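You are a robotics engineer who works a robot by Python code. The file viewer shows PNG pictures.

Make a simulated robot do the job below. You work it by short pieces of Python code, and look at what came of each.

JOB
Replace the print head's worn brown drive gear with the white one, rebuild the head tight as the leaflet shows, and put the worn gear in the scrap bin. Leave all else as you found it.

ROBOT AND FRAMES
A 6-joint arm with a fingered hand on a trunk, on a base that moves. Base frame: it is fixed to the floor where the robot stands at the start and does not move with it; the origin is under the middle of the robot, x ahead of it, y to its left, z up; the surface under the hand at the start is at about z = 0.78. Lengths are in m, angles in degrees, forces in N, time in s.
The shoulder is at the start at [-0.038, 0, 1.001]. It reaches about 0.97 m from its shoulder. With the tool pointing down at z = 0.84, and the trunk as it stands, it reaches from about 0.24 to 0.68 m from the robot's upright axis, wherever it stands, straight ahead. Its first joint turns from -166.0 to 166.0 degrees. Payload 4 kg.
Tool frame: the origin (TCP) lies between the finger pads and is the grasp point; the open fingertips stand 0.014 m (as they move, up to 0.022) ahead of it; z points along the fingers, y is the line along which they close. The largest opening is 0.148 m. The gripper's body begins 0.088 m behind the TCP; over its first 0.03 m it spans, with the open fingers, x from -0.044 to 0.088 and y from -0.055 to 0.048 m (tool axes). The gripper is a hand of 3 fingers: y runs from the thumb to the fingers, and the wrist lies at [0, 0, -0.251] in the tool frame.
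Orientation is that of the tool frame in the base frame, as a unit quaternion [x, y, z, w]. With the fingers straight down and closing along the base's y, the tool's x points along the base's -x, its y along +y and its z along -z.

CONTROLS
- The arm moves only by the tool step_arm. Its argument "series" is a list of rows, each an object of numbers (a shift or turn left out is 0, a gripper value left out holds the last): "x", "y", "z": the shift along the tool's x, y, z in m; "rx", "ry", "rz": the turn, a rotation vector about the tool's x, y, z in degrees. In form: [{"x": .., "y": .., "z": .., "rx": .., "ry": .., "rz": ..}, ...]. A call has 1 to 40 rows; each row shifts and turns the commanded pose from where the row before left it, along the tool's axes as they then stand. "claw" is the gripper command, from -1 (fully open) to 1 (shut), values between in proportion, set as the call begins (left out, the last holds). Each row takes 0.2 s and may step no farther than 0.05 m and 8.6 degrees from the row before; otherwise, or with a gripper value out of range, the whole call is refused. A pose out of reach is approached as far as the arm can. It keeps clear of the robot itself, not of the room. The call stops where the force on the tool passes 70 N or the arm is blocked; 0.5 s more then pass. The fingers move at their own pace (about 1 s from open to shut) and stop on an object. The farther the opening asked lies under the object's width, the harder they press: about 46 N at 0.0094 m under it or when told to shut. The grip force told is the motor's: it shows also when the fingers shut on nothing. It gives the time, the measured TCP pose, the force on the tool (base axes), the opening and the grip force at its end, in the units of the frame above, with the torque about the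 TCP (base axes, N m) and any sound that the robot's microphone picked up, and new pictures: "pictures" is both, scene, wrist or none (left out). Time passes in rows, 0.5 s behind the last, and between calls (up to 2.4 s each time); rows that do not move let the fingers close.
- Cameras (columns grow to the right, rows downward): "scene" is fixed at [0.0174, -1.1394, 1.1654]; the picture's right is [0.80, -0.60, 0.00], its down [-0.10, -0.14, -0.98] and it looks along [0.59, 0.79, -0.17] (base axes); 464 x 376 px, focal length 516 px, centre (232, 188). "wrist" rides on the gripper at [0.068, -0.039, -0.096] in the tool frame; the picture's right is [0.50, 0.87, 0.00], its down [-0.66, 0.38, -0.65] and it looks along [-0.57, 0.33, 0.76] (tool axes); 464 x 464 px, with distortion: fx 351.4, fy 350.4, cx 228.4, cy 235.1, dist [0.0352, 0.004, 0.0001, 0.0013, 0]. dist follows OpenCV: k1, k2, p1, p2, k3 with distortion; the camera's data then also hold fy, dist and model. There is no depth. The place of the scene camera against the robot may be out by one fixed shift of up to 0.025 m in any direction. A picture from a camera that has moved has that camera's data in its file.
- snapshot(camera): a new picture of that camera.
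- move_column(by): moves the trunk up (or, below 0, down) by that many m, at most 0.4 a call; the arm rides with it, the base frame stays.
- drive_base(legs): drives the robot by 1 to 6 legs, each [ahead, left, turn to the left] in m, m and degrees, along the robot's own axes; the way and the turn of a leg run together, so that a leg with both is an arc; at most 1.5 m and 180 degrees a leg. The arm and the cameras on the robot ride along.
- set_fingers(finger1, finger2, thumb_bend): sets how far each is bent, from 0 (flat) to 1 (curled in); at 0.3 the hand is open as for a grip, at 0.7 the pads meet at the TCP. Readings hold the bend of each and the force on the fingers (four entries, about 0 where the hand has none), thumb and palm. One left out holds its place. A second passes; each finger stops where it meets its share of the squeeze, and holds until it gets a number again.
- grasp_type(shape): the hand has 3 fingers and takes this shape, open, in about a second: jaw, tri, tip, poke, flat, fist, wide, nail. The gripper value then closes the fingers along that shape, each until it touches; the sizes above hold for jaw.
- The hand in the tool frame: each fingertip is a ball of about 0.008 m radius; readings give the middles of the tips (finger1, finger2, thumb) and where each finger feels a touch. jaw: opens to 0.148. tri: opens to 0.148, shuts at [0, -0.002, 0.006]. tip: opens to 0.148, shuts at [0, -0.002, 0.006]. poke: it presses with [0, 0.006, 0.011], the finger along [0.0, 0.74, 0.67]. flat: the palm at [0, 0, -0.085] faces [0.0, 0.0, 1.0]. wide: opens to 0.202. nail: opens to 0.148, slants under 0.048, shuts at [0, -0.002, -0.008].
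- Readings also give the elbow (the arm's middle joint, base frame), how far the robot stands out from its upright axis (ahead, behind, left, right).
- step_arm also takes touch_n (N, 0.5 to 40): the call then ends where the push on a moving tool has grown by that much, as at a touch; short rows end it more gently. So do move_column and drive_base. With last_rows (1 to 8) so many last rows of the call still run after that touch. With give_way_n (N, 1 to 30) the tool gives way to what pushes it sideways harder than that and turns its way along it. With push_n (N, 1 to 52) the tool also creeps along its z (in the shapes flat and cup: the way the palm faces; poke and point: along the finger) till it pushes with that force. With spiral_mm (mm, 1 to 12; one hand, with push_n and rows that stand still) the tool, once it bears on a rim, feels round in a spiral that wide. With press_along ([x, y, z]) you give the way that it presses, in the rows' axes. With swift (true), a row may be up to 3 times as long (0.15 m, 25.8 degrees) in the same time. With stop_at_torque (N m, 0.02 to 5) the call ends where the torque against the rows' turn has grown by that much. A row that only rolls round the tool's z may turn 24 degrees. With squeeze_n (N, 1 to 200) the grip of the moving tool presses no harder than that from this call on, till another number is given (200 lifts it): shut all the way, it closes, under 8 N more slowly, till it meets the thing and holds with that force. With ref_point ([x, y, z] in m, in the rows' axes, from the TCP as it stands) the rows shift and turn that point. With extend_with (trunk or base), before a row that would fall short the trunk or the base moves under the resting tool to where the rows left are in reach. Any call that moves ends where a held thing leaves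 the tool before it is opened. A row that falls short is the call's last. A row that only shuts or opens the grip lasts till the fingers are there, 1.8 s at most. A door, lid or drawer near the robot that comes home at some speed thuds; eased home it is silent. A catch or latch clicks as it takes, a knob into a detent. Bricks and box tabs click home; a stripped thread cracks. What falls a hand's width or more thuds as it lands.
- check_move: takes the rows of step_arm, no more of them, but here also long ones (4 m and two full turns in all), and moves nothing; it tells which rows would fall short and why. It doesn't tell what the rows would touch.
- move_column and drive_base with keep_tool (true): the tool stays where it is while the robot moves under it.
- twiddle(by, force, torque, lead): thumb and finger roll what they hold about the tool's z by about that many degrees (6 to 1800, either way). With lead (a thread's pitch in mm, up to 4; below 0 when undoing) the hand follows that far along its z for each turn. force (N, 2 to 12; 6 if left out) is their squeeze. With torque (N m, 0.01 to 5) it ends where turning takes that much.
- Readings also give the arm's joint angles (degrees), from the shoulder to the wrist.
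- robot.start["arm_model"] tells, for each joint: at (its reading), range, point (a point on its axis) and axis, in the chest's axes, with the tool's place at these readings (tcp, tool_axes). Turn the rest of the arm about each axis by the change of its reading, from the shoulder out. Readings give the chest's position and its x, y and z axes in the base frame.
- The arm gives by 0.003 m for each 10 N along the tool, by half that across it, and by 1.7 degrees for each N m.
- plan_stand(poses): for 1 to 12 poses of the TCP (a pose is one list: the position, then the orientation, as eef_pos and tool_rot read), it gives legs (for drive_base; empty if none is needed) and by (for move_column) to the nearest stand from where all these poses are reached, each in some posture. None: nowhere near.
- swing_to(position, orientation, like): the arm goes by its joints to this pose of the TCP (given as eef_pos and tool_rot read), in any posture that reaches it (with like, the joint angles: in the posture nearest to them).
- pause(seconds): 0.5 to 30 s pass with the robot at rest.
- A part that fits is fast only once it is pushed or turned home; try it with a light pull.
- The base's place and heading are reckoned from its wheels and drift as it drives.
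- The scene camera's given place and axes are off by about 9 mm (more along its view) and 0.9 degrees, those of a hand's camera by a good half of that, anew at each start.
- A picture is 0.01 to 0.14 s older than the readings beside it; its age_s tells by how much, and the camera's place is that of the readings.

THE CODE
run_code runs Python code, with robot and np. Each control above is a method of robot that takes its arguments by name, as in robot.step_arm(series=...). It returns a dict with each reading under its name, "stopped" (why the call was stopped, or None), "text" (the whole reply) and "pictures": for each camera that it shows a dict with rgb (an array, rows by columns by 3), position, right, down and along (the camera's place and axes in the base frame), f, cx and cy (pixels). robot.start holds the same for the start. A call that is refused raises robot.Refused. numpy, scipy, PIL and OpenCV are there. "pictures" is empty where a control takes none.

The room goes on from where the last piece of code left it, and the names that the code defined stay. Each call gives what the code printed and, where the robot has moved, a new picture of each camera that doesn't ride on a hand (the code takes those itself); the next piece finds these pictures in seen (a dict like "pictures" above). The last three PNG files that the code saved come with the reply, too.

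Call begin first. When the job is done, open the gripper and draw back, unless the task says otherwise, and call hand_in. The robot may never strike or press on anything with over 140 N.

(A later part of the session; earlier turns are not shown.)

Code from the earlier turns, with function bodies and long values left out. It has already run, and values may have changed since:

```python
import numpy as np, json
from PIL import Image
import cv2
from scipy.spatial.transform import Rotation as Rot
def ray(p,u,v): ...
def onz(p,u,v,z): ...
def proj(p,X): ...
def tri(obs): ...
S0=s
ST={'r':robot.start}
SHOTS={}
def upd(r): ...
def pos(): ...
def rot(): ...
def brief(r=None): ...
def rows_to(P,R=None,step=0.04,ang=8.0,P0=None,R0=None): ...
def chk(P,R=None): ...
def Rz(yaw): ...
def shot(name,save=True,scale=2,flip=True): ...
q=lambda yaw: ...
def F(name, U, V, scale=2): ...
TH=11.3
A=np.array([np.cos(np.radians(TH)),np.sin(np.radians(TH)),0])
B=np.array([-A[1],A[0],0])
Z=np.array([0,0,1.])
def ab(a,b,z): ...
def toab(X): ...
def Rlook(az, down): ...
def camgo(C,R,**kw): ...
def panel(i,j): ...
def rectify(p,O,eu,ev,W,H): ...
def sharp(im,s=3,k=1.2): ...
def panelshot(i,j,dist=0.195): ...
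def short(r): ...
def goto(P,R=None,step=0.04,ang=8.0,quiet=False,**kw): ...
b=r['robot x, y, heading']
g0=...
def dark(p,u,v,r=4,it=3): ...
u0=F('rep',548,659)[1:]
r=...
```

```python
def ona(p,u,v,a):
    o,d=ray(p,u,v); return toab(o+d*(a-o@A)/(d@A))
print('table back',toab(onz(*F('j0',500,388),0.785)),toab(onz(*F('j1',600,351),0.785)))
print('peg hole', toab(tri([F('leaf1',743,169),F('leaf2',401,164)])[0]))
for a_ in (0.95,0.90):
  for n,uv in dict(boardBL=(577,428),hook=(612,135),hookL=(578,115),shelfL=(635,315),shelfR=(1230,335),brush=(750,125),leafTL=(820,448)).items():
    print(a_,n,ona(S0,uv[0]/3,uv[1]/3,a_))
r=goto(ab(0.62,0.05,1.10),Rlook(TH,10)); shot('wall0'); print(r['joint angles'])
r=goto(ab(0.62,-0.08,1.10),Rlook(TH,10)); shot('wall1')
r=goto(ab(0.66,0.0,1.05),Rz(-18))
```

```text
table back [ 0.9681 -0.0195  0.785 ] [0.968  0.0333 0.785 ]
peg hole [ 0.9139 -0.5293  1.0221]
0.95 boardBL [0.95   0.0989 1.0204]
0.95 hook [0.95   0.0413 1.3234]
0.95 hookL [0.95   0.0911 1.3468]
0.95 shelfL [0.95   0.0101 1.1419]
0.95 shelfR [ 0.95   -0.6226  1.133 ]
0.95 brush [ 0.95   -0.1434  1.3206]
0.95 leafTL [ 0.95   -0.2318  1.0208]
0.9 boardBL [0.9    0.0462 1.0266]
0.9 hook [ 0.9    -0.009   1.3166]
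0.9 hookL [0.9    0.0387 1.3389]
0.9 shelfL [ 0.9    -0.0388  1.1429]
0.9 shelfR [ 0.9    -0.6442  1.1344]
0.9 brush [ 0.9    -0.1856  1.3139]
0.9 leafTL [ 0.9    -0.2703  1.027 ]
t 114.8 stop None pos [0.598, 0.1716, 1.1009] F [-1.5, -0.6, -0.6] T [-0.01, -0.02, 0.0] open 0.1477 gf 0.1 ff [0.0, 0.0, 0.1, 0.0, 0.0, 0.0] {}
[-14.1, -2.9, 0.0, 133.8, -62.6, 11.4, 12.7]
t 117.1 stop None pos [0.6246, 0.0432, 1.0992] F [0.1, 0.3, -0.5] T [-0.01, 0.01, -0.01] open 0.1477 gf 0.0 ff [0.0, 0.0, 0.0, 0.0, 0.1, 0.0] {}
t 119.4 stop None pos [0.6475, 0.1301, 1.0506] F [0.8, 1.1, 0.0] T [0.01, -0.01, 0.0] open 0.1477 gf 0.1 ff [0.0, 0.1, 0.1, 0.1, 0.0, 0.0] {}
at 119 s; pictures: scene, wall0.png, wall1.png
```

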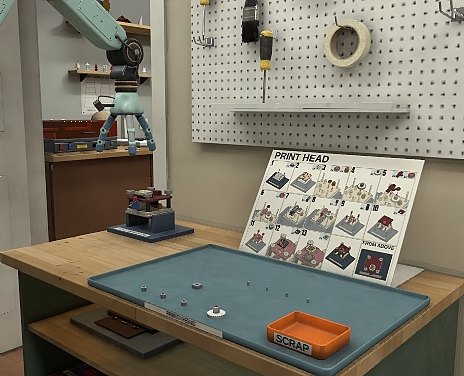

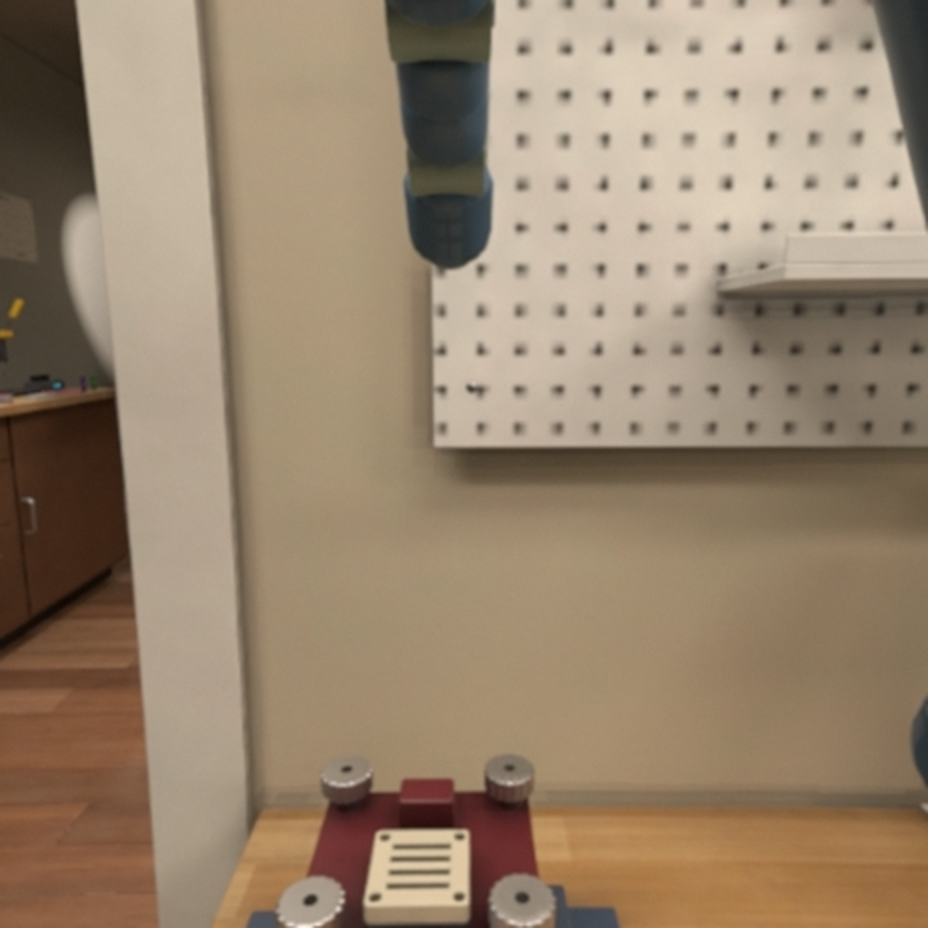

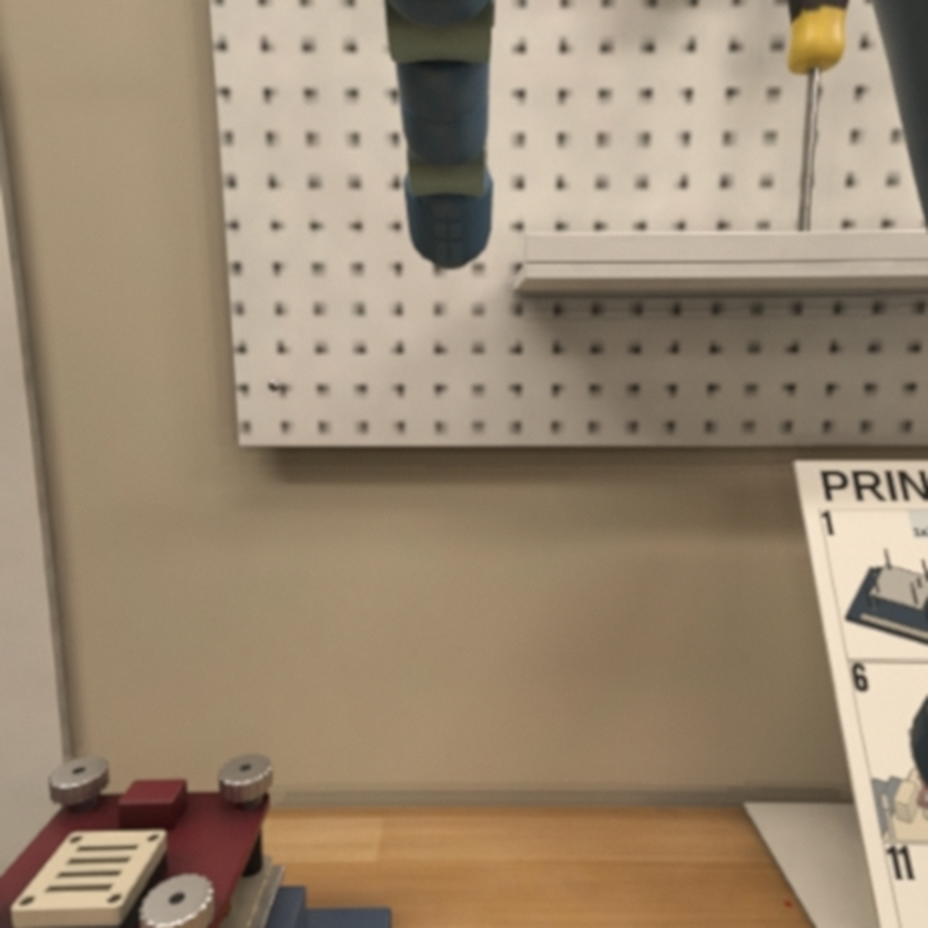

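```python
print('board',toab(tri([F('wall0',434,446),F('wall1',240,444)])[0]),'shelf front',toab(tri([F('wall0',786,236),F('wall1',525,234)])[0]),'shelf back',toab(tri([F('wall0',718,288),F('wall1',515,287)])[0]))
print(ST['r']['joint angles'])
# commanded-pose tracker
CM={'P':pos(),'R':rot()}
def blend(k=0.3):
    CM['P']=CM['P']+k*(pos()-CM['P'])
    CM['R']=CM['R']*Rot.from_rotvec(k*(CM['R'].inv()*rot()).as_rotvec())
def sync(): CM['P']=pos();CM['R']=rot()
def go(P=None,R=None,step=0.04,ang=8.0,quiet=True,k=0.3,settle=1,**kw):
    P=CM['P'] if P is None else np.array(P,float); R=CM['R'] if R is None else R
    rows=rows_to(P,R,step,ang,CM['P'],CM['R'])+[dict(x=0.0)]*settle
    for i in range(0,len(rows),40):
        r=upd(robot.step_arm(series=rows[i:i+40],**kw))
        if r['stopped'] or short(r): break
    if r['stopped'] or short(r):
        sync(); print('STOP',r['stopped'],short(r)); st()
    else:
        CM['P']=P;CM['R']=R
        if k: blend(k)
        if not quiet: st()
    return r
BASEKEYS=set(ST['r'].keys())
def st(r=None):
    r=r or ST['r']
    extra={k:v for k,v in r.items() if k not in BASEKEYS and k!="joints allow a turn about the tool's z of"}
    print('t',r['time'],'ab',toab(np.array(r['eef_pos'])),'F',toab(np.array(r['ft_force'])).round(1),'T',r['wrist_torque'],'open',r['opening'],'gf',r['grasp_force'],'ff',r['finger forces'],'j7',r['joint angles'][-1],extra)
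print(BASEKEYS)
```

```text
board [0.9577 0.0745 1.0498] shelf front [ 0.862  -0.1047  1.1708] shelf back [ 0.9559 -0.1056  1.1509]
[-2.6, 20.9, 0.0, 97.9, -0.5, 54.9, -57.0]
{'stands out', 'fingertips', 'eef_pos', 'grasp_force', 'stopped', 'trunk travel left (down, up)', 'shape', 'bend', "joints allow a turn about the tool's z of", 'pictures', 'wrist_torque', 'text', 'tool_rot', 'chest axes', 'time', 'chest position', 'elbow', 'ft_force', 'stops so far', 'opening', 'joint angles', 'finger forces', 'robot x, y, heading'}
at 119 s; pictures: none, as the robot has not moved
```

```python
BASEKEYS.discard('stops so far'); BASEKEYS.add('stops so far')
JC=ab(0.779,0.072,0.918)
def azv(az): return np.array([np.cos(np.radians(az)),np.sin(np.radians(az)),0])
cal=[]
rng=np.random.default_rng(0)
go(ab(0.75,0.07,0.99),Rz(-18))
for yaw in [-18,20,55,90,70,35,0,-40,-75,-110,-145,-180,-215,-200,-160,-125,-90,-55]:
    for h in (0.05,0.085):
        az=yaw+30
        off=-(0.015+0.55*(h-0.03))*azv(az)
        T=JC+off+np.array([0,0,h])
        t=toab(T); 
        if t[0]>0.805: T=T-(t[0]-0.805)*A
        R=Rz(yaw)
        if h>0.06:
            R=Rot.from_rotvec(np.radians(rng.uniform(4,12))*(-B)+np.radians(rng.uniform(-8,8))*A)*R
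        go(T,R,settle=2)
        n=f'cal{len(cal)}'; p=shot(n,save=False); p['cmdP']=CM['P'].copy(); cal.append(n)
st()
def sheet(ims,cols,name):
    h,w=ims[0].shape[:2]; rows=-(-len(ims)//cols)
    out=np.zeros((rows*h,cols*w,3),np.uint8)
    for i,im in enumerate(ims): out[i//cols*h:(i//cols+1)*h,i%cols*w:(i%cols+1)*w]=im
    Image.fromarray(out).save(name)
sheet([cv2.resize(SHOTS[n]['rgb'][::-1,::-1],(232,232),interpolation=cv2.INTER_AREA) for n in cal],6,'a.png')
```

```text
t 164.8 ab [0.7432 0.1001 1.003 ] F [ 0.1  0.7 -0.9] T [0.01, 0.02, 0.02] open 0.1477 gf 0.1 ff [0.0, 0.0, 0.1, 0.0, 0.0, 0.0] j7 -4.6 {'mean force': [0.01, 0.33, -0.34]}
at 165 s; pictures: scene, a.png
```

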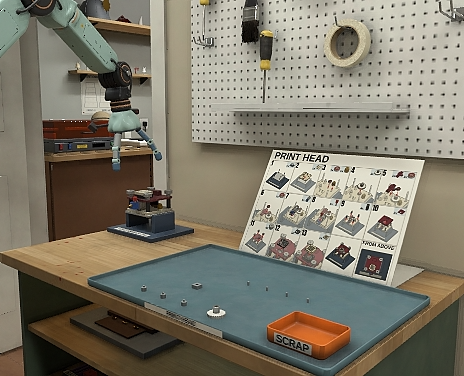

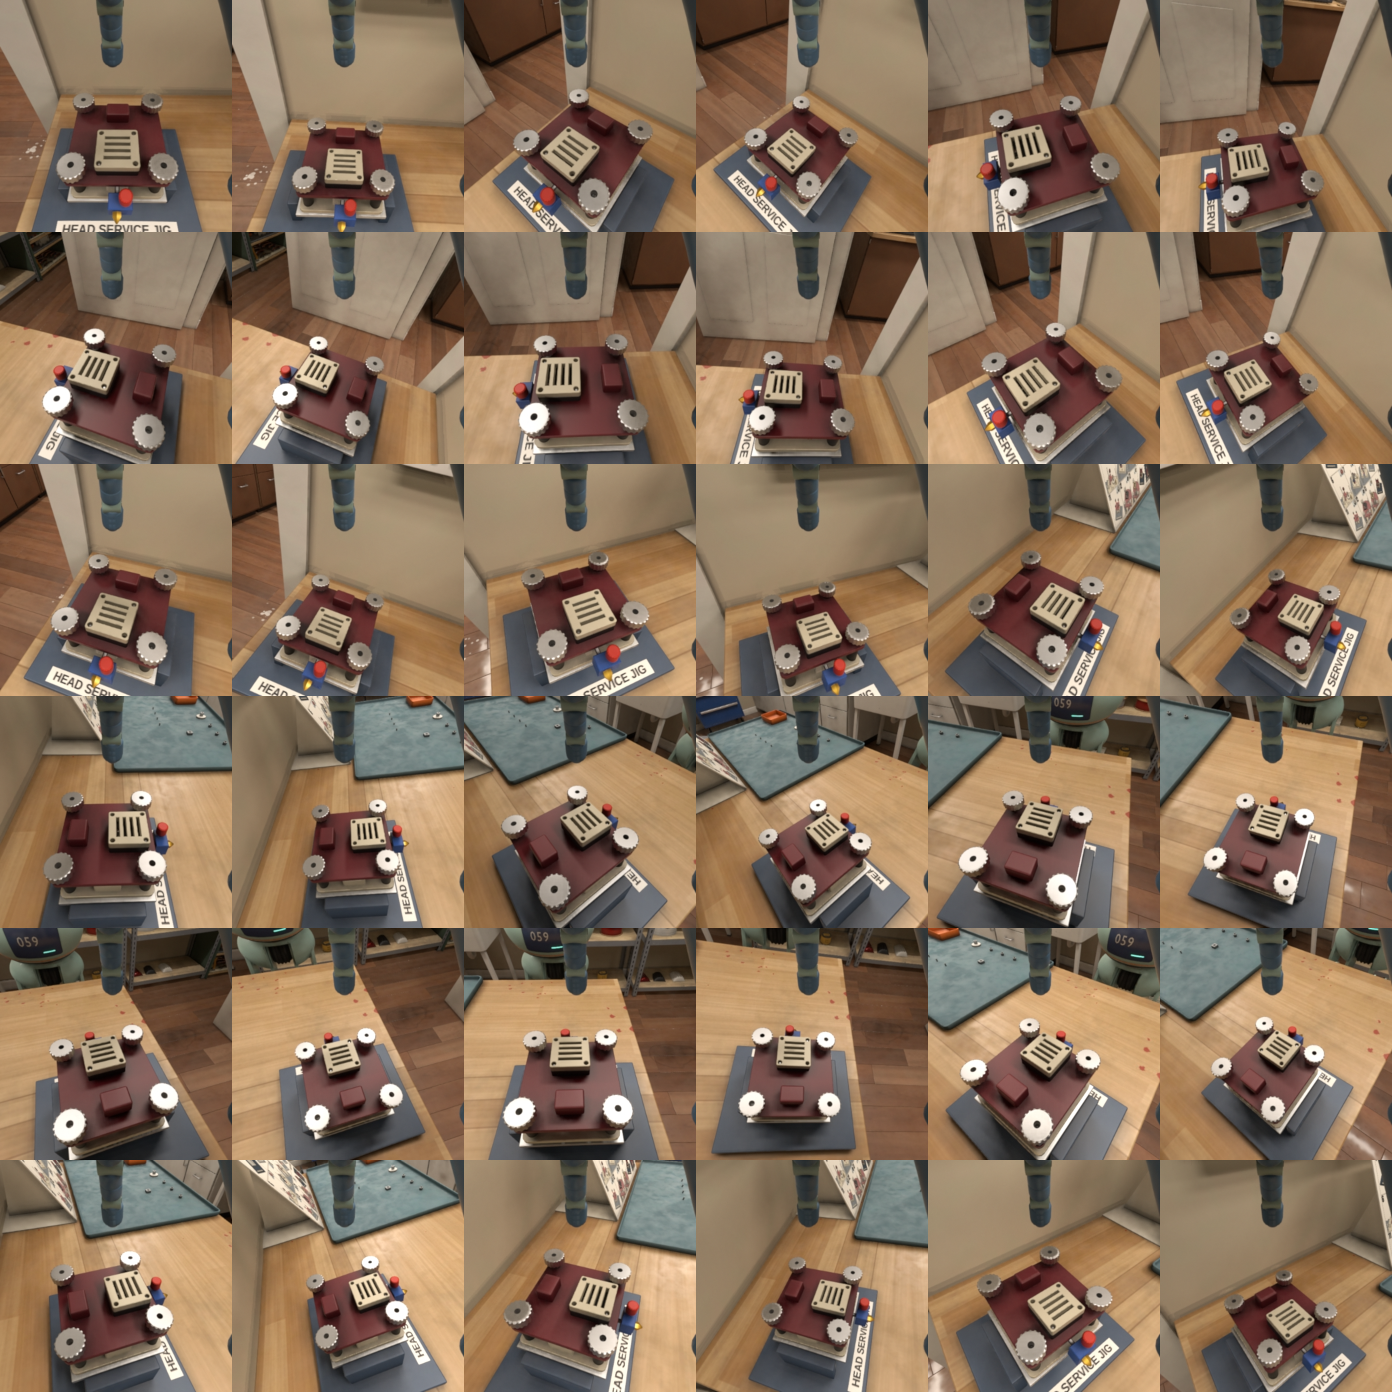

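```python
from scipy.optimize import least_squares
NUT0=dict(FL=ab(0.7385,0.1117,0.918),FR=ab(0.739,0.0315,0.918),BL=ab(0.819,0.112,0.918),BR=ab(0.819,0.032,0.918))
def topview(p,C,half=0.02,res=0.0002):
    n=int(2*half/res)
    return rectify(p,C+half*A+half*B,-2*half*B,-2*half*A,n,n)   # up = +a, right = -b
def tv2X(C,u,v,half=0.02,res=0.0002): return C+half*A+half*B-(u+.5)*res*B-(v+.5)*res*A
def findhole(p,C,rh=0.0025,ro=0.007,search=0.009):
    res=0.0002;half=0.02
    g=cv2.cvtColor(topview(p,C),cv2.COLOR_RGB2GRAY).astype(np.float32); g=np.log(g+20)
    k=int(ro/res)+1; yy,xx=np.mgrid[-k:k+1,-k:k+1]; rr=np.hypot(xx,yy)*res
    K=((rr>rh+0.0005)&(rr<ro)).astype(np.float32);K/=K.sum(); K2=(rr<rh).astype(np.float32);K-=K2/K2.sum()
    sc=cv2.filter2D(g,-1,K); n=g.shape[0]; yy,xx=np.mgrid[:n,:n]
    sc[np.hypot(xx-n/2,yy-n/2)*res>search]=-9
    v,u=np.unravel_index(sc.argmax(),sc.shape); s_=sc.max()
    g=np.exp(g); u=float(u);v=float(v)
    for _ in range(4):
        rr=np.hypot(xx-u,yy-v)*res
        hi=np.median(g[(rr>rh+0.001)&(rr<rh+0.003)]); lo=np.percentile(g[rr<rh],60)
        w=np.clip((hi-g)/(hi-lo),0.25,0.75)-0.25; w*=rr<rh+0.0015
        u=(w*xx).sum()/w.sum();v=(w*yy).sum()/w.sum()
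    return proj(p,tv2X(C,u,v))[0],s_
OBS=[]
for n in cal:
    for k,C in NUT0.items():
        uv,s_=findhole(SHOTS[n],C); OBS.append((n,k,uv,s_))
print(np.sort([o[3] for o in OBS])[:10])
def camR(p): return Rot.from_matrix(np.stack([p['right'],p['down'],p['along']],1))
def corr(p,x,d=np.zeros(6)):
    R=camR(p); q=dict(p); q['position']=p['position']+R.apply(x[:3])+d[:3]
    M=(Rot.from_rotvec(d[3:])*R*Rot.from_rotvec(x[3:6])).as_matrix(); q['right'],q['down'],q['along']=M.T
    return q
keys=list(NUT0)
def res1(x):
    out=[]
    for n,k,uv,s_ in OBS:
        out+=list(proj(corr(SHOTS[n],x),x[6+3*keys.index(k):9+3*keys.index(k)])[0]-uv)
    return np.array(out)
x0=np.r_[np.zeros(6),np.concatenate([NUT0[k] for k in keys])]
sol=least_squares(res1,x0,loss='soft_l1',f_scale=2,x_scale=0.001)
print(sol.x[:3],np.degrees(sol.x[3:6]),np.std(sol.fun),np.abs(sol.fun).max())
for i,k in enumerate(keys): print(k,toab(sol.x[6+3*i:9+3*i]))
# tool->camera as reported
D=np.array([Rot.from_quat(SHOTS[n]['quat']).inv().apply(SHOTS[n]['position']-SHOTS[n]['tcp']) for n in cal]); print(D.mean(0),D.std(0))
RC=Rot.from_quat([(Rot.from_quat(SHOTS[n]['quat']).inv()*camR(SHOTS[n])).as_quat() for n in cal]); print(RC.mean().as_matrix(),np.degrees((RC.mean().inv()*RC).as_rotvec().std(0)))
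```

```text
code28:20: RuntimeWarning: divide by zero encountered in divide
  w=np.clip((hi-g)/(hi-lo),0.25,0.75)-0.25; w*=rr<rh+0.0015
code28:20: RuntimeWarning: invalid value encountered in divide
  w=np.clip((hi-g)/(hi-lo),0.25,0.75)-0.25; w*=rr<rh+0.0015
numpy/_core/fromnumeric.py:3860: RuntimeWarning: Mean of empty slice.
  return _methods._mean(a, axis=axis, dtype=dtype,
numpy/_core/_methods.py:144: RuntimeWarning: invalid value encountered in divide
  ret = ret.dtype.type(ret / rcount)
Traceback (most recent call last):
  File "code28", line 26, in <module>
    uv,s_=findhole(SHOTS[n],C); OBS.append((n,k,uv,s_))
          ~~~~~~~~^^^^^^^^^^^^
  File "code28", line 19, in findhole
    hi=np.median(g[(rr>rh+0.001)&(rr<rh+0.003)]); lo=np.percentile(g[rr<rh],60)
                                                     ~~~~~~~~~~~~~^^^^^^^^^^^^^
IndexError: index -1 is out of bounds for axis 0 with size 0
at 165 s; pictures: none, as the robot has not moved
```

```python
def rectify(p,O,eu,ev,W,H):
    uu,vv=np.meshgrid((np.arange(W)+.5)/W,(np.arange(H)+.5)/H)
    X=O+uu.reshape(-1,1)*eu+vv.reshape(-1,1)*ev
    uv=proj(p,X).astype(np.float32).reshape(H,W,2)
    return cv2.remap(p['rgb'],uv[...,0],uv[...,1],cv2.INTER_CUBIC,borderMode=cv2.BORDER_REPLICATE)
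def findhole(p,C,rh=0.0025,ro=0.007,search=0.009):
    res=0.0002;half=0.02
    g=cv2.cvtColor(topview(p,C),cv2.COLOR_RGB2GRAY).astype(np.float32)
    k=int(ro/res)+1; yy,xx=np.mgrid[-k:k+1,-k:k+1]; rr=np.hypot(xx,yy)*res
    ring=((rr>rh+0.001)&(rr<ro)).astype(np.uint8); K2=(rr<rh*0.8).astype(np.float32)
    sc=np.log(cv2.erode(cv2.GaussianBlur(g,(0,0),2),ring)+20)-np.log(cv2.filter2D(g,-1,K2/K2.sum())+20)
    n=g.shape[0]; yy,xx=np.mgrid[:n,:n]
    sc[np.hypot(xx-n/2,yy-n/2)*res>search]=-9
    v,u=np.unravel_index(sc.argmax(),sc.shape); s_=sc.max()
    if s_<0.15: return None,s_
    u=float(u);v=float(v)
    for _ in range(4):
        rr=np.hypot(xx-u,yy-v)*res
        hi=np.median(g[(rr>rh+0.001)&(rr<rh+0.003)]); lo=np.percentile(g[rr<rh],60)
        w=np.clip((hi-g)/max(hi-lo,1),0.25,0.75)-0.25; w*=rr<rh+0.0015
        u=(w*xx).sum()/w.sum();v=(w*yy).sum()/w.sum()
    return proj(p,tv2X(C,u,v))[0],s_
OBS=[]
for n in cal:
    for k,C in NUT0.items():
        uv,s_=findhole(SHOTS[n],C,search=0.012)
        if uv is not None: OBS.append((n,k,uv,s_))
print(len(OBS),np.sort([o[3] for o in OBS])[:10])
def camR(p): return Rot.from_matrix(np.stack([p['right'],p['down'],p['along']],1))
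def corr(p,x,d=np.zeros(6)):
    R=camR(p); q=dict(p); q['position']=p['position']+R.apply(x[:3])+d[:3]
    M=(Rot.from_rotvec(d[3:])*R*Rot.from_rotvec(x[3:6])).as_matrix(); q['right'],q['down'],q['along']=M.T
    return q
keys=list(NUT0)
def res1(x):
    out=[]
    for n,k,uv,s_ in OBS:
        out+=list(proj(corr(SHOTS[n],x),x[6+3*keys.index(k):9+3*keys.index(k)])[0]-uv)
    return np.array(out)
x0=np.r_[np.zeros(6),np.concatenate([NUT0[k] for k in keys])]
sol=least_squares(res1,x0,loss='soft_l1',f_scale=2,x_scale=0.001)
print(sol.x[:3],np.degrees(sol.x[3:6]),np.std(sol.fun),np.abs(sol.fun).max())
for i,k in enumerate(keys): print(k,toab(sol.x[6+3*i:9+3*i]))
D=np.array([Rot.from_quat(SHOTS[n]['quat']).inv().apply(SHOTS[n]['position']-SHOTS[n]['tcp']) for n in cal]); print(D.mean(0),D.std(0))
RC=Rot.from_quat([(Rot.from_quat(SHOTS[n]['quat']).inv()*camR(SHOTS[n])).as_quat() for n in cal]); print(RC.mean().as_matrix(),np.degrees((RC.mean().inv()*RC).as_rotvec().std(0)))
```

```text
93 [0.1562 0.2521 0.4218 0.451  0.4522 0.4708 0.4879 0.4946 0.5146 0.522 ]
[-0.008  -0.0016  0.0076] [-0.4717  0.9964 -0.7228] 2.289672602217188 24.61947046267764
FL [0.7433 0.1061 0.9115]
FR [0.7454 0.0249 0.9111]
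BL [0.8245 0.1081 0.9111]
BR [0.8265 0.0269 0.9111]
[ 0.068  -0.0391 -0.0961] [0.0009 0.0008 0.0008]
[[ 0.5003 -0.6554 -0.5659]
 [ 0.8659  0.3785  0.3271]
 [-0.0002 -0.6536  0.7568]] [0.0807 0.0779 0.0789]
at 165 s; pictures: none, as the robot has not moved
```

```python
XC=sol.x[:6].copy(); NUT={k:sol.x[6+3*i:9+3*i].copy() for i,k in enumerate(keys)}
OBS=[]
for n in cal:
    for k,C in NUT.items():
        uv,s_=findhole(corr(SHOTS[n],XC),C,search=0.005)
        if uv is not None: OBS.append((n,k,uv,s_))
print(len(OBS))
TC_P=np.array([0.068,-0.039,-0.096]); TC_R=RC.mean()
# use the mean of the two independent readings (tool pose and camera pose)
def fused(p):
    q=dict(p); Rt=Rot.from_quat(p['quat']); Rc=camR(p)
    Rm=Rot.concatenate([Rt*TC_R,Rc]).mean()
    q['position']=0.5*(p['position']+p['tcp']+Rt.apply(TC_P)); q['right'],q['down'],q['along']=Rm.as_matrix().T
    return q
FS={n:fused(SHOTS[n]) for n in cal}
byview={n:[(keys.index(k),uv) for m,k,uv,_ in OBS if m==n] for n in cal}
def res2(x):
    out=[];pts=x[6:18].reshape(4,3)
    for i,n in enumerate(cal):
        d=x[18+6*i:24+6*i]; q=corr(FS[n],x,d)
        idx=[j for j,_ in byview[n]]
        out+=list(((proj(q,pts[idx])-np.array([uv for _,uv in byview[n]]))/0.15).ravel())
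        out+=list(d[:3]/0.0005)+list(d[3:]/np.radians(0.06))
    return np.array(out)
x0=np.r_[XC,np.concatenate([NUT[k] for k in keys]),np.zeros(6*len(cal))]
sol2=least_squares(res2,x0,loss='soft_l1',f_scale=2,x_scale=0.001,max_nfev=30)
x=sol2.x; print(x[:3],np.degrees(x[3:6]),np.std(sol2.fun),np.abs(sol2.fun).max())
cov=np.linalg.inv(sol2.jac.T@sol2.jac); print(np.sqrt(np.diag(cov))[:18]*1000)
for i,k in enumerate(keys): print(k,toab(x[6+3*i:9+3*i]))
dd=x[18:].reshape(-1,6); print(dd[:,:3].std(0),np.degrees(dd[:,3:].std(0)))
pts=x[6:18].reshape(4,3); print([np.linalg.norm(pts[i]-pts[j]) for i,j in [(0,1),(2,3),(0,2),(1,3),(0,3),(1,2)]])
```

```text
144
[-0.0055 -0.0014  0.0101] [-0.4947  0.1287 -0.0291] 0.5557293128933113 2.742579741050399
[0.4376 0.6575 1.0186 0.4235 2.6246 2.984  0.2459 0.2353 1.0221 0.2665 0.2898 1.0217 0.2749 0.2612 1.022  0.3254 0.276  1.0219]
FL [0.7447 0.1059 0.9121]
FR [0.7453 0.0261 0.9121]
BL [0.8246 0.1064 0.9121]
BR [0.8251 0.0266 0.9121]
[0.0004 0.0004 0.0004] [0.0226 0.0218 0.0441]
[np.float64(0.07978718786475467), np.float64(0.07981498671329652), np.float64(0.07980370674943732), np.float64(0.07979625881062158), np.float64(0.11286401795900791), np.float64(0.11284597542911165)]
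at 165 s; pictures: none, as the robot has not moved
```

```python
def sq_pts(c): 
    th=c[3]; a=np.array([np.cos(th),np.sin(th),0]); b=np.array([-a[1],a[0],0])
    return np.array([c[:3]+0.04*(i*a+j*b) for i,j in [(-1,1),(-1,-1),(1,1),(1,-1)]])
def res3(y): return res2(np.r_[y[:6],sq_pts(y[6:10]).ravel(),y[10:]])
sol3=least_squares(res3,np.r_[x[:6],pts.mean(0),np.radians(11.66),x[18:]],loss='soft_l1',f_scale=2,x_scale=0.001,max_nfev=20)
y=sol3.x; XC=y[:6].copy(); print(XC[:3],np.degrees(XC[3:]),y[6:9],np.degrees(y[9]),np.std(sol3.fun))
TH=float(np.degrees(y[9])); A=azv(TH); B=azv(TH+90); JO=np.array([y[6],y[7],0]); ZN=y[8]
def J(u,v,z): return JO+u*A+v*B+z*Z
def toJ(X): return toab(np.array(X)-JO)
NUT=dict(zip(keys,sq_pts(y[6:10])))
for i,n in enumerate(cal): SHOTS[n]=corr(FS[n],XC,y[10+6*i:16+6*i])
CAM_P=TC_P+TC_R.apply(XC[:3]); CAM_R=TC_R*Rot.from_rotvec(XC[3:]); print(CAM_P,toab(JO))
def shot(name,save=True,scale=2,flip=True):
    r=robot.snapshot(camera='wrist'); p=dict(r['pictures']['wrist'])
    p['tcp']=pos(); p['quat']=np.array(ST['r']['tool_rot']); p=corr(fused(p),XC); p['r']=ST['r']; p['cmd']=(CM['P'].copy(),CM['R'])
    SHOTS[name]=p
    if save: show(name,scale)
    return p
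def show(name,scale=2):
    im=cv2.resize(np.ascontiguousarray(SHOTS[name]['rgb'][::-1,::-1]),None,fx=scale,fy=scale,interpolation=cv2.INTER_CUBIC)
    Image.fromarray(sharp(im,scale*1.2,0.8)).save(name+'.png')
def st(r=None):
    r=r or ST['r']
    extra={k:v for k,v in r.items() if k not in BASEKEYS}
    print('t',r['time'],'J',(toJ(r['eef_pos'])*1000).round(1),'F',toab(np.array(r['ft_force'])).round(1),'T',r['wrist_torque'],'open',r['opening'],'gf',r['grasp_force'],'ff',r['finger forces'],'j7',r['joint angles'][-1],extra)
def lookat(X,az,down,dist,extra=0,**kw):
    # camera 'dist' from X, seen along 'down'+extra; optical axis at 'down'
    R=Rlook(az,down); dd=np.radians(down+extra)
    C=X-dist*(np.cos(dd)*azv(az)-np.sin(dd)*Z)
    return go(C-R.apply(CAM_P),R,**kw)
go(J(-0.05,-0.15,1.02),Rz(TH+60))
lookat(J(0,-0.04,0.88),TH+90,12,0.235,extra=0,settle=2); st(); print(ST['r']['joint angles'])
shot('sideR',scale=3)
```

```text
[-0.0054 -0.0014  0.0098] [-0.5002  0.0824  0.0303] [0.7568 0.2187 0.9119] 11.612050315083987 0.5655621339693484
[ 0.0607 -0.041  -0.0877] [0.7853 0.0619 0.    ]
STOP None [('out of reach, approached as far as the arm can', 'row 3 (row 3: joint 6 at its end (1 is at the shoulder); short by 0.017 m and 5.0 degrees)')]
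t 169.4 J [ -27.5 -153.9  966.6] F [ 0.6 -0.5  0.8] T [-0.01, 0.0, 0.0] open 0.1477 gf 0.1 ff [0.0, 0.0, 0.1, 0.0, 0.0, 0.0] j7 -172.5 {'out of reach, approached as far as the arm can': 'row 3 (row 3: joint 6 at its end (1 is at the shoulder); short by 0.017 m and 5.0 degrees)'}
t 169.4 J [ -27.5 -153.9  966.6] F [ 0.6 -0.5  0.8] T [-0.01, 0.0, 0.0] open 0.1477 gf 0.1 ff [0.0, 0.0, 0.1, 0.0, 0.0, 0.0] j7 -172.5 {'out of reach, approached as far as the arm can': 'row 3 (row 3: joint 6 at its end (1 is at the shoulder); short by 0.017 m and 5.0 degrees)'}
[13.1, 44.4, 0.0, 72.5, 20.1, 62.9, -172.5]
at 169 s; pictures: scene, sideR.png
```

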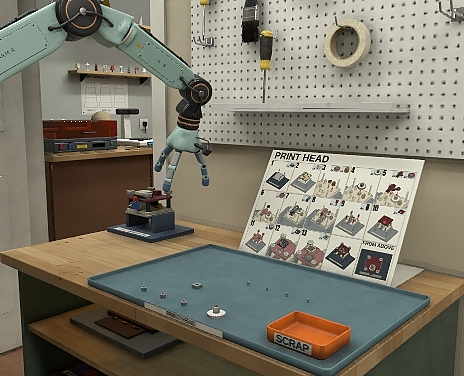

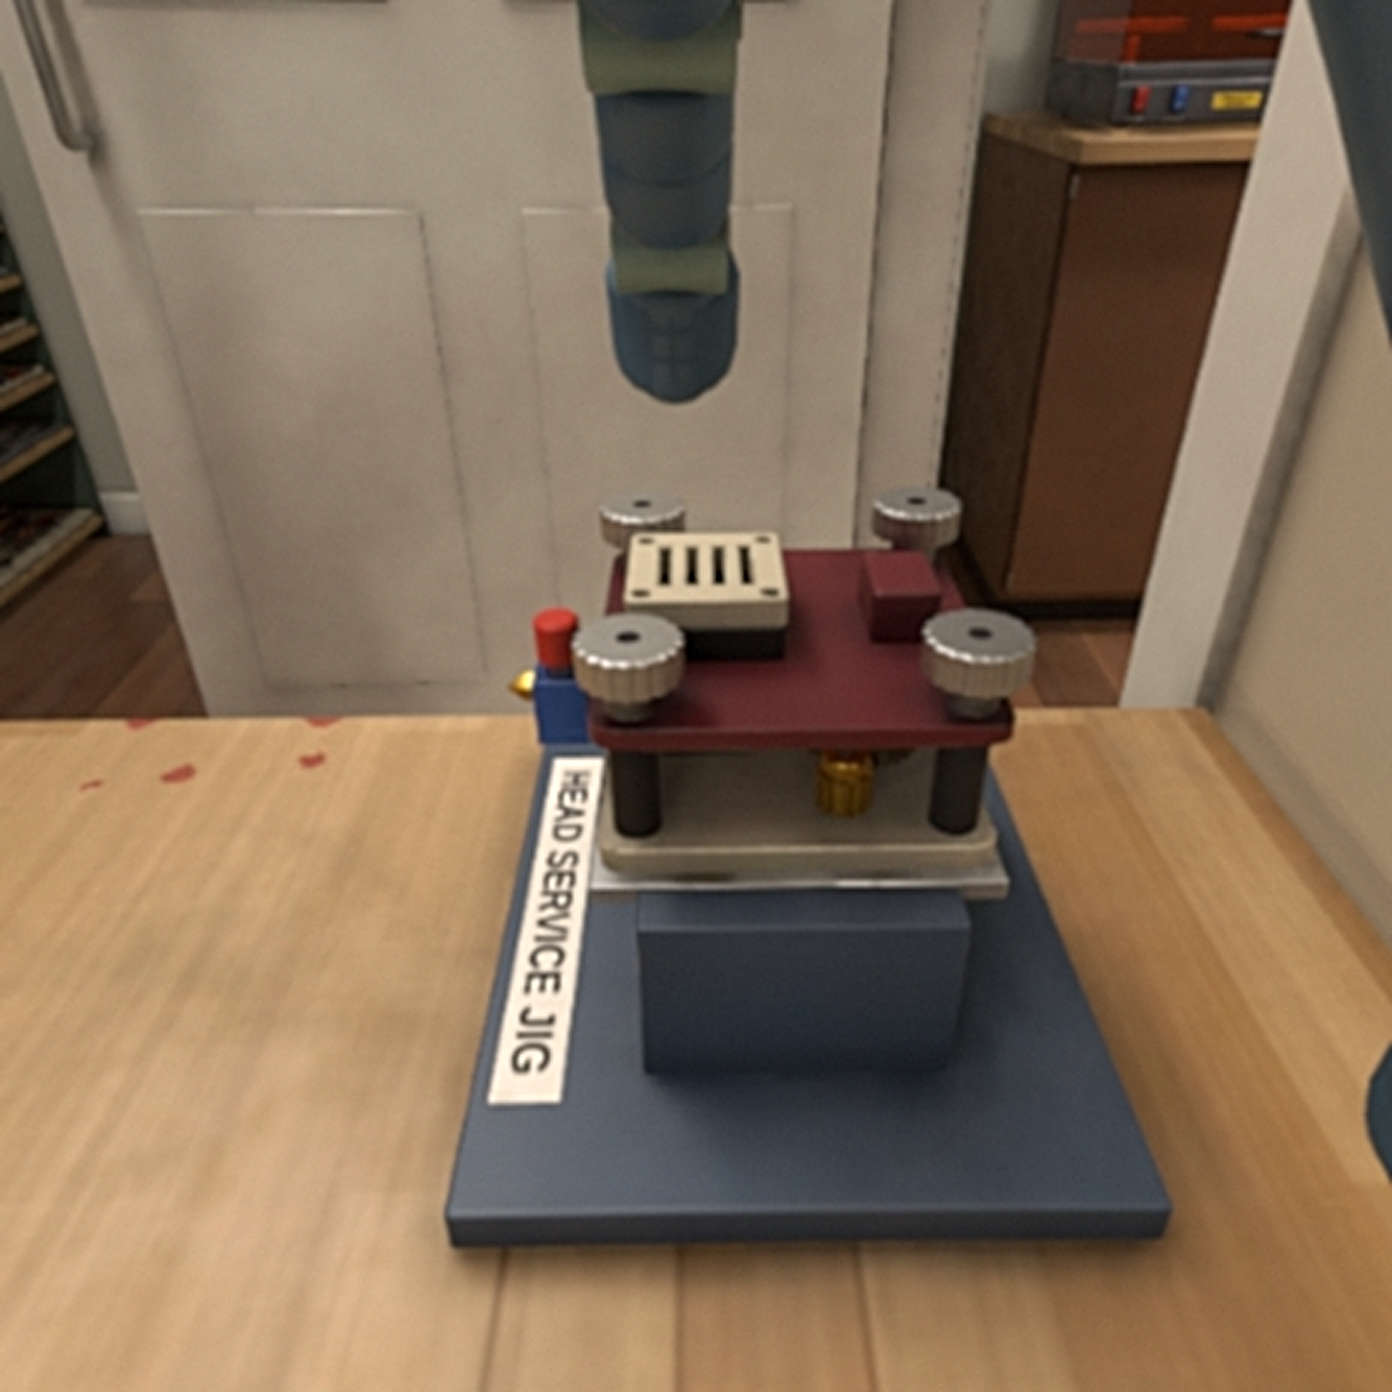

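```python
def refine(p,pts,uvs,sp=0.0006,sr=0.06,sig=0.2):
    pts=np.array(pts);uvs=np.array(uvs)
    f=lambda d:np.r_[((proj(corr(p,np.zeros(6),d),pts)-uvs)/sig).ravel(),d[:3]/sp,d[3:]/np.radians(sr)]
    s_=least_squares(f,np.zeros(6),x_scale=0.001,loss='soft_l1',f_scale=2)
    return corr(p,np.zeros(6),s_.x),s_
def refine_nuts(name,ks=None):
    p=SHOTS[name];P_=[];U=[]
    for k in ks or keys:
        uv,s_=findhole(p,NUT[k],search=0.004)
        if uv is not None: P_.append(NUT[k]);U.append(uv)
    q,s_=refine(p,P_,U); SHOTS[name]=q; print(name,len(P_),(s_.x[:3]*1000).round(2),np.abs(s_.fun[:2*len(P_)]).max().round(1))
refine_nuts('sideR')
def onv(p,u,v,vv):
    o,d=ray(p,u,v); return toJ(o+d*(vv-(o-JO)@B)/(d@B))*1000
def onu(p,u,v,uu):
    o,d=ray(p,u,v); return toJ(o+d*(uu-(o-JO)@A)/(d@A))*1000
G=lambda U,V:F('sideR',U,V,3)
for n,uv,vv in [('nutL',(573,640),-.04),('nutR',(685,640),-.04),('nut top near',(629,662),-.0525),('knurl bot',(630,702),-.0525),('collar bot',(630,722),-.046),('collarL',(607,710),-.04),('collarR',(653,710),-.04),('cover top',(800,728),-.048),('cover bot',(800,746),-.048),('coverL',(590,722),-.044),('coverR',(1013,715),-.044),('plate top',(800,845),-.048),('plate bot',(800,868),-.048),('spacer bot',(637,836),-.045),('grille top',(785,600),-.02),('grille bot',(785,624),-.02),('fan bot',(783,657),-.02),('handle top',(873,596),-.013),('handle top R',(940,596),-.013),('handle bot',(872,640),-.013),('base top',(448,1212),-.105),('base bot',(452,1246),-.105)]:
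    print(n,onv(*G(*uv),vv).round(1))
def tvshow(name,C,half=0.07,res=0.00015,out='tv.png',grid=0.01,sh=0.8):
    im=sharp(topview(SHOTS[name],C,half,res),0.0006/res,sh).copy()
    c=toJ(C)
    for g in np.arange(np.ceil((c[0]-half)/grid),(c[0]+half)/grid):
        v=int(round((c[0]+half-g*grid)/res-.5)); cv2.line(im,(0,v),(12,v),(255,255,0),1); cv2.putText(im,f'{g*grid*1000:.0f}',(14,v+4),0,0.4,(255,255,0),1)
    for g in np.arange(np.ceil((c[1]-half)/grid),(c[1]+half)/grid):
        u=int(round((c[1]+half-g*grid)/res-.5)); cv2.line(im,(u,0),(u,12),(255,255,0),1); cv2.putText(im,f'{g*grid*1000:.0f}',(u-10,25),0,0.4,(255,255,0),1)
        for h in np.arange(np.ceil((c[0]-half)/grid),(c[0]+half)/grid):
            cv2.circle(im,(u,int(round((c[0]+half-h*grid)/res-.5))),1,(0,255,255),-1)
    if out: Image.fromarray(im).save(out)
    return im
sheet([tvshow(n,J(0,0,ZN),0.06,0.0002,None) for n in ('cal0','cal8','cal26','cal30')],2,'a.png')
```

```text
sideR 4 [-0.44 -0.12 -0.39] 0.5
nutL [-52.4 -40.  911.3]
nutR [-27. -40. 911.]
nut top near [-39.  -52.5 912.7]
knurl bot [-39.3 -52.5 902.4]
collar bot [-40.  -46.  892.7]
collarL [-45.8 -40.  892.2]
collarR [-34.9 -40.  892. ]
cover top [ -0.7 -48.  891.8]
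cover bot [ -0.5 -48.  886.7]
coverL [-49.5 -44.  891.5]
coverR [ 49.4 -44.  892.1]
plate top [  0.7 -48.  856.6]
plate bot [  1.  -48.  849.1]
spacer bot [-39.9 -45.  857.6]
grille top [ -2.7 -20.  910.7]
grille bot [ -2.5 -20.  904. ]
fan bot [ -2.7 -20.  894.5]
handle top [ 20.  -13.  907.9]
handle top R [ 36.9 -13.  907.7]
handle bot [ 20.7 -13.  895.2]
base top [ -82.8 -105.   797.5]
base bot [ -83.5 -105.   784.1]
at 169 s; pictures: a.png
```

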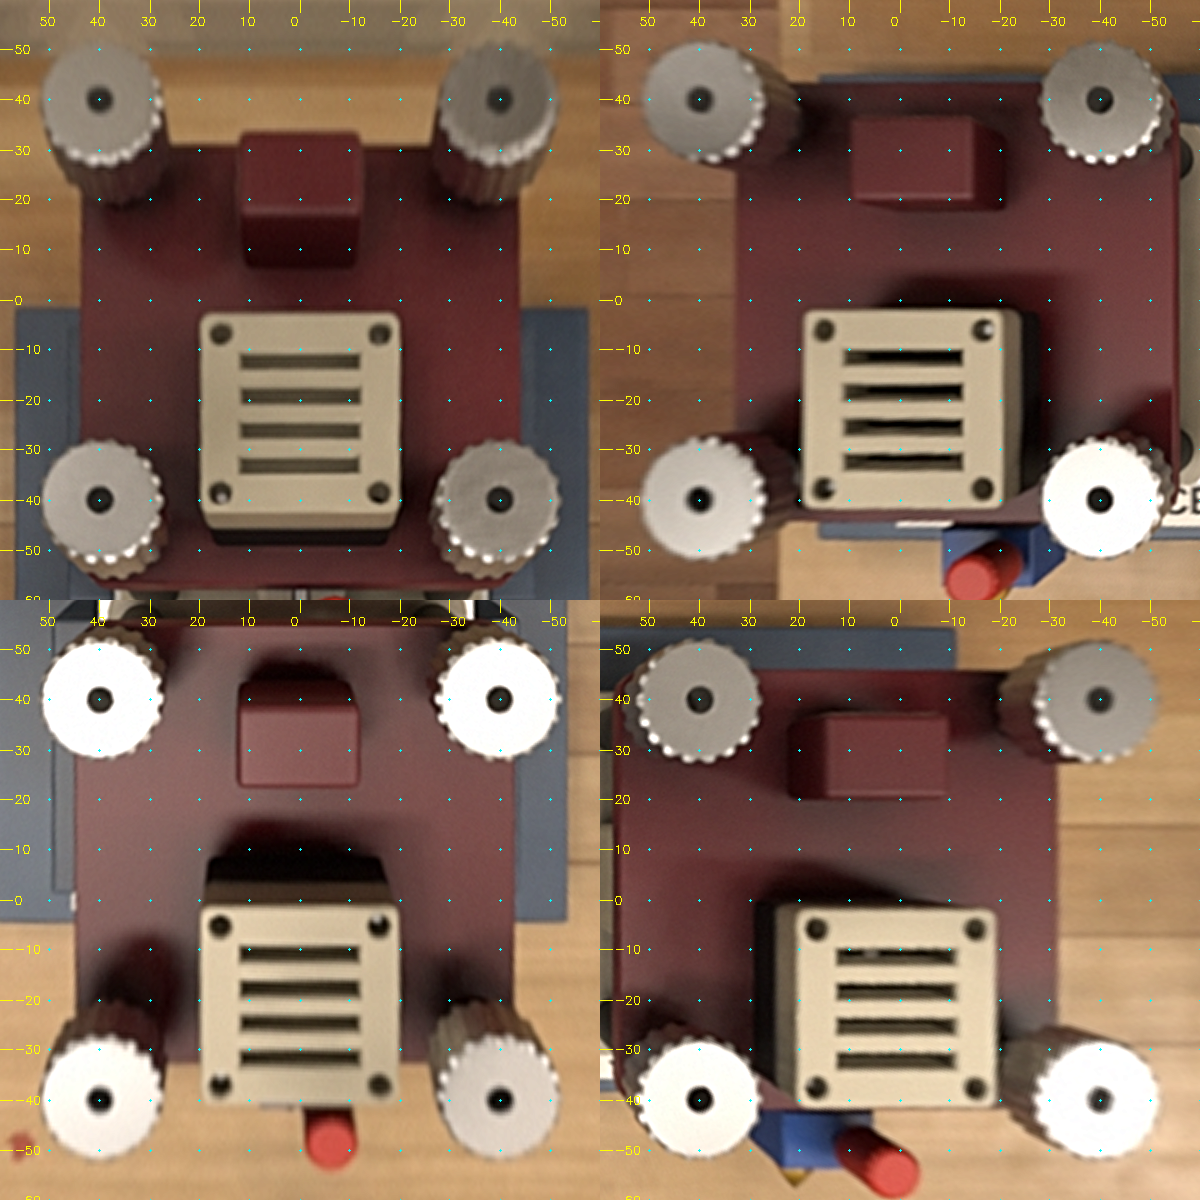

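```python
go(J(-0.12,-0.15,1.02),Rz(TH+30))
go(J(-0.2,-0.25,0.95),Rz(TH-30))
ims=[]
for shp in ('tip','nail','tri','jaw'):
    r=upd(robot.grasp_type(shape=shp)); print(shp,r['opening'],r['fingertips'],r['bend'])
    for c in (0,0.3,0.5,0.6,0.7,0.8,1.0):
        r=upd(robot.step_arm(series=[dict(x=0)]*3,claw=c)); print('  ',c,r['opening'],r['fingertips'],r['bend'],r['grasp_force'])
        if c in(0.6,0.8) : ims.append(shot('t',save=False)['rgb'][::-1,::-1])
sheet(ims,4,'a.png')
```

```text
tip 0.1477 [[0.0714, 0.0411, 0.0057], [-0.0712, 0.0402, 0.006], [-0.0004, -0.0819, 0.0059]] [0.3, 0.3, 0.3]
   0 0.0733 [[0.0394, 0.0217, 0.0056], [-0.0393, 0.022, 0.006], [-0.0004, -0.0448, 0.0059]] [0.5, 0.5, 0.5] 0.2
   0.3 0.0513 [[0.029, 0.0168, 0.0062], [-0.0288, 0.0177, 0.0063], [-0.0008, -0.0344, 0.0065]] [0.56, 0.56, 0.56] 0.0
   0.5 0.0373 [[0.0225, 0.013, 0.0055], [-0.0221, 0.0127, 0.0063], [-0.0004, -0.0259, 0.0053]] [0.6, 0.6, 0.6] 0.1
   0.6 0.0285 [[0.0194, 0.011, 0.0049], [-0.0193, 0.0101, 0.0048], [0.0001, -0.0224, 0.0059]] [0.63, 0.63, 0.63] 0.2
   0.7 0.0217 [[0.0164, 0.0101, 0.0062], [-0.0165, 0.0095, 0.0061], [-0.0002, -0.0188, 0.0061]] [0.65, 0.65, 0.64] 0.0
   0.8 0.0158 [[0.0121, 0.0068, 0.0046], [-0.0117, 0.0064, 0.0058], [0.0002, -0.0148, 0.005]] [0.67, 0.67, 0.66] 0.0
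   1.0 0.0 [[0.005, 0.0033, 0.0067], [-0.0046, 0.0034, 0.0056], [0.0, -0.0048, 0.0033]] [0.71, 0.71, 0.72] 46.1
nail 0.1386 [[0.0653, 0.0387, 0.008], [-0.0629, 0.0366, 0.0094], [-0.0004, -0.0752, 0.0074]] [0.33, 0.35, 0.33]
   0 0.0716 [[0.0391, 0.0215, 0.0058], [-0.0389, 0.0219, 0.0057], [0.0, -0.0452, 0.0055]] [0.5, 0.5, 0.5] 0.0
   0.3 0.0508 [[0.0285, 0.017, -0.0061], [-0.029, 0.0175, -0.0069], [-0.0002, -0.0346, -0.0062]] [0.59, 0.59, 0.49] 0.1
   0.5 0.0383 [[0.0235, 0.0129, -0.0074], [-0.0235, 0.0128, -0.0085], [-0.0003, -0.0268, -0.0073]] [0.64, 0.64, 0.53] 0.1
   0.6 0.0293 [[0.0204, 0.0114, -0.008], [-0.0197, 0.0104, -0.0078], [0.0006, -0.0228, -0.0079]] [0.67, 0.67, 0.55] 0.2
   0.7 0.0207 [[0.0151, 0.0092, -0.0086], [-0.0156, 0.0094, -0.0083], [-0.0001, -0.019, -0.0078]] [0.7, 0.7, 0.57] 0.0
   0.8 0.0139 [[0.0128, 0.0069, -0.0085], [-0.0136, 0.0076, -0.0077], [-0.0005, -0.0155, -0.008]] [0.72, 0.71, 0.59] 0.0
   1.0 0.0001 [[0.0058, 0.0035, -0.0078], [-0.0054, 0.0031, -0.0085], [0.0003, -0.0054, -0.0089]] [0.75, 0.75, 0.83] 45.7
tri 0.1415 [[0.0633, 0.0361, 0.0094], [-0.063, 0.0357, 0.0088], [0.0005, -0.0747, 0.0076]] [0.35, 0.35, 0.32]
   0 0.0734 [[0.0379, 0.0217, 0.0058], [-0.039, 0.0223, 0.0059], [-0.0001, -0.0442, 0.0065]] [0.5, 0.5, 0.5] 0.1
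   0.3 0.0526 [[0.0288, 0.0168, 0.0061], [-0.0292, 0.0168, 0.0051], [0.0004, -0.0344, 0.0064]] [0.56, 0.56, 0.56] 0.1
   0.5 0.0375 [[0.0226, 0.0133, 0.0065], [-0.0232, 0.0131, 0.0065], [-0.0002, -0.0268, 0.0059]] [0.6, 0.6, 0.6] 0.0
   0.6 0.0282 [[0.0194, 0.011, 0.006], [-0.0185, 0.0105, 0.0058], [0.0005, -0.0222, 0.0061]] [0.62, 0.62, 0.62] 0.2
   0.7 0.022 [[0.0144, 0.0075, 0.0053], [-0.0129, 0.0082, 0.005], [-0.0003, -0.0181, 0.0048]] [0.66, 0.67, 0.64] 0.1
   0.8 0.0136 [[0.0134, 0.0073, 0.0064], [-0.0134, 0.0063, 0.006], [-0.0001, -0.0156, 0.0064]] [0.66, 0.66, 0.67] 0.1
   1.0 0.0 [[0.0051, 0.0042, 0.0061], [-0.0056, 0.0038, 0.0052], [-0.0003, -0.0038, 0.005]] [0.71, 0.71, 0.7] 46.3
jaw 0.1372 [[0.0618, 0.036, 0.0101], [-0.0649, 0.0377, 0.0077], [0.0001, -0.0746, 0.0088]] [0.35, 0.33, 0.33]
   0 0.073 [[0.038, 0.0221, 0.0058], [-0.0389, 0.0229, 0.0064], [0.0003, -0.0445, 0.0056]] [0.51, 0.5, 0.5] 0.0
   0.3 0.0507 [[0.0294, 0.0165, 0.0066], [-0.029, 0.017, 0.0056], [-0.0001, -0.0339, 0.0061]] [0.56, 0.56, 0.56] 0.1
   0.5 0.0373 [[0.0233, 0.013, 0.0065], [-0.0227, 0.0134, 0.0058], [-0.0001, -0.0267, 0.0069]] [0.6, 0.6, 0.6] 0.1
   0.6 0.0275 [[0.0201, 0.0104, 0.0057], [-0.0194, 0.0116, 0.0058], [-0.0002, -0.0224, 0.0065]] [0.62, 0.62, 0.63] 0.1
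   0.7 0.021 [[0.0164, 0.0086, 0.0056], [-0.0158, 0.009, 0.0061], [0.0003, -0.0186, 0.0059]] [0.65, 0.64, 0.65] 0.1
   0.8 0.0149 [[0.0137, 0.0076, 0.0065], [-0.0128, 0.0068, 0.0046], [0.0004, -0.0151, 0.0061]] [0.66, 0.66, 0.66] 0.1
   1.0 0.0 [[0.0043, 0.0039, 0.0057], [-0.005, 0.0036, 0.0055], [-0.0001, -0.0041, 0.0047]] [0.71, 0.71, 0.7] 46.2
at 217 s; pictures: scene, a.png
```

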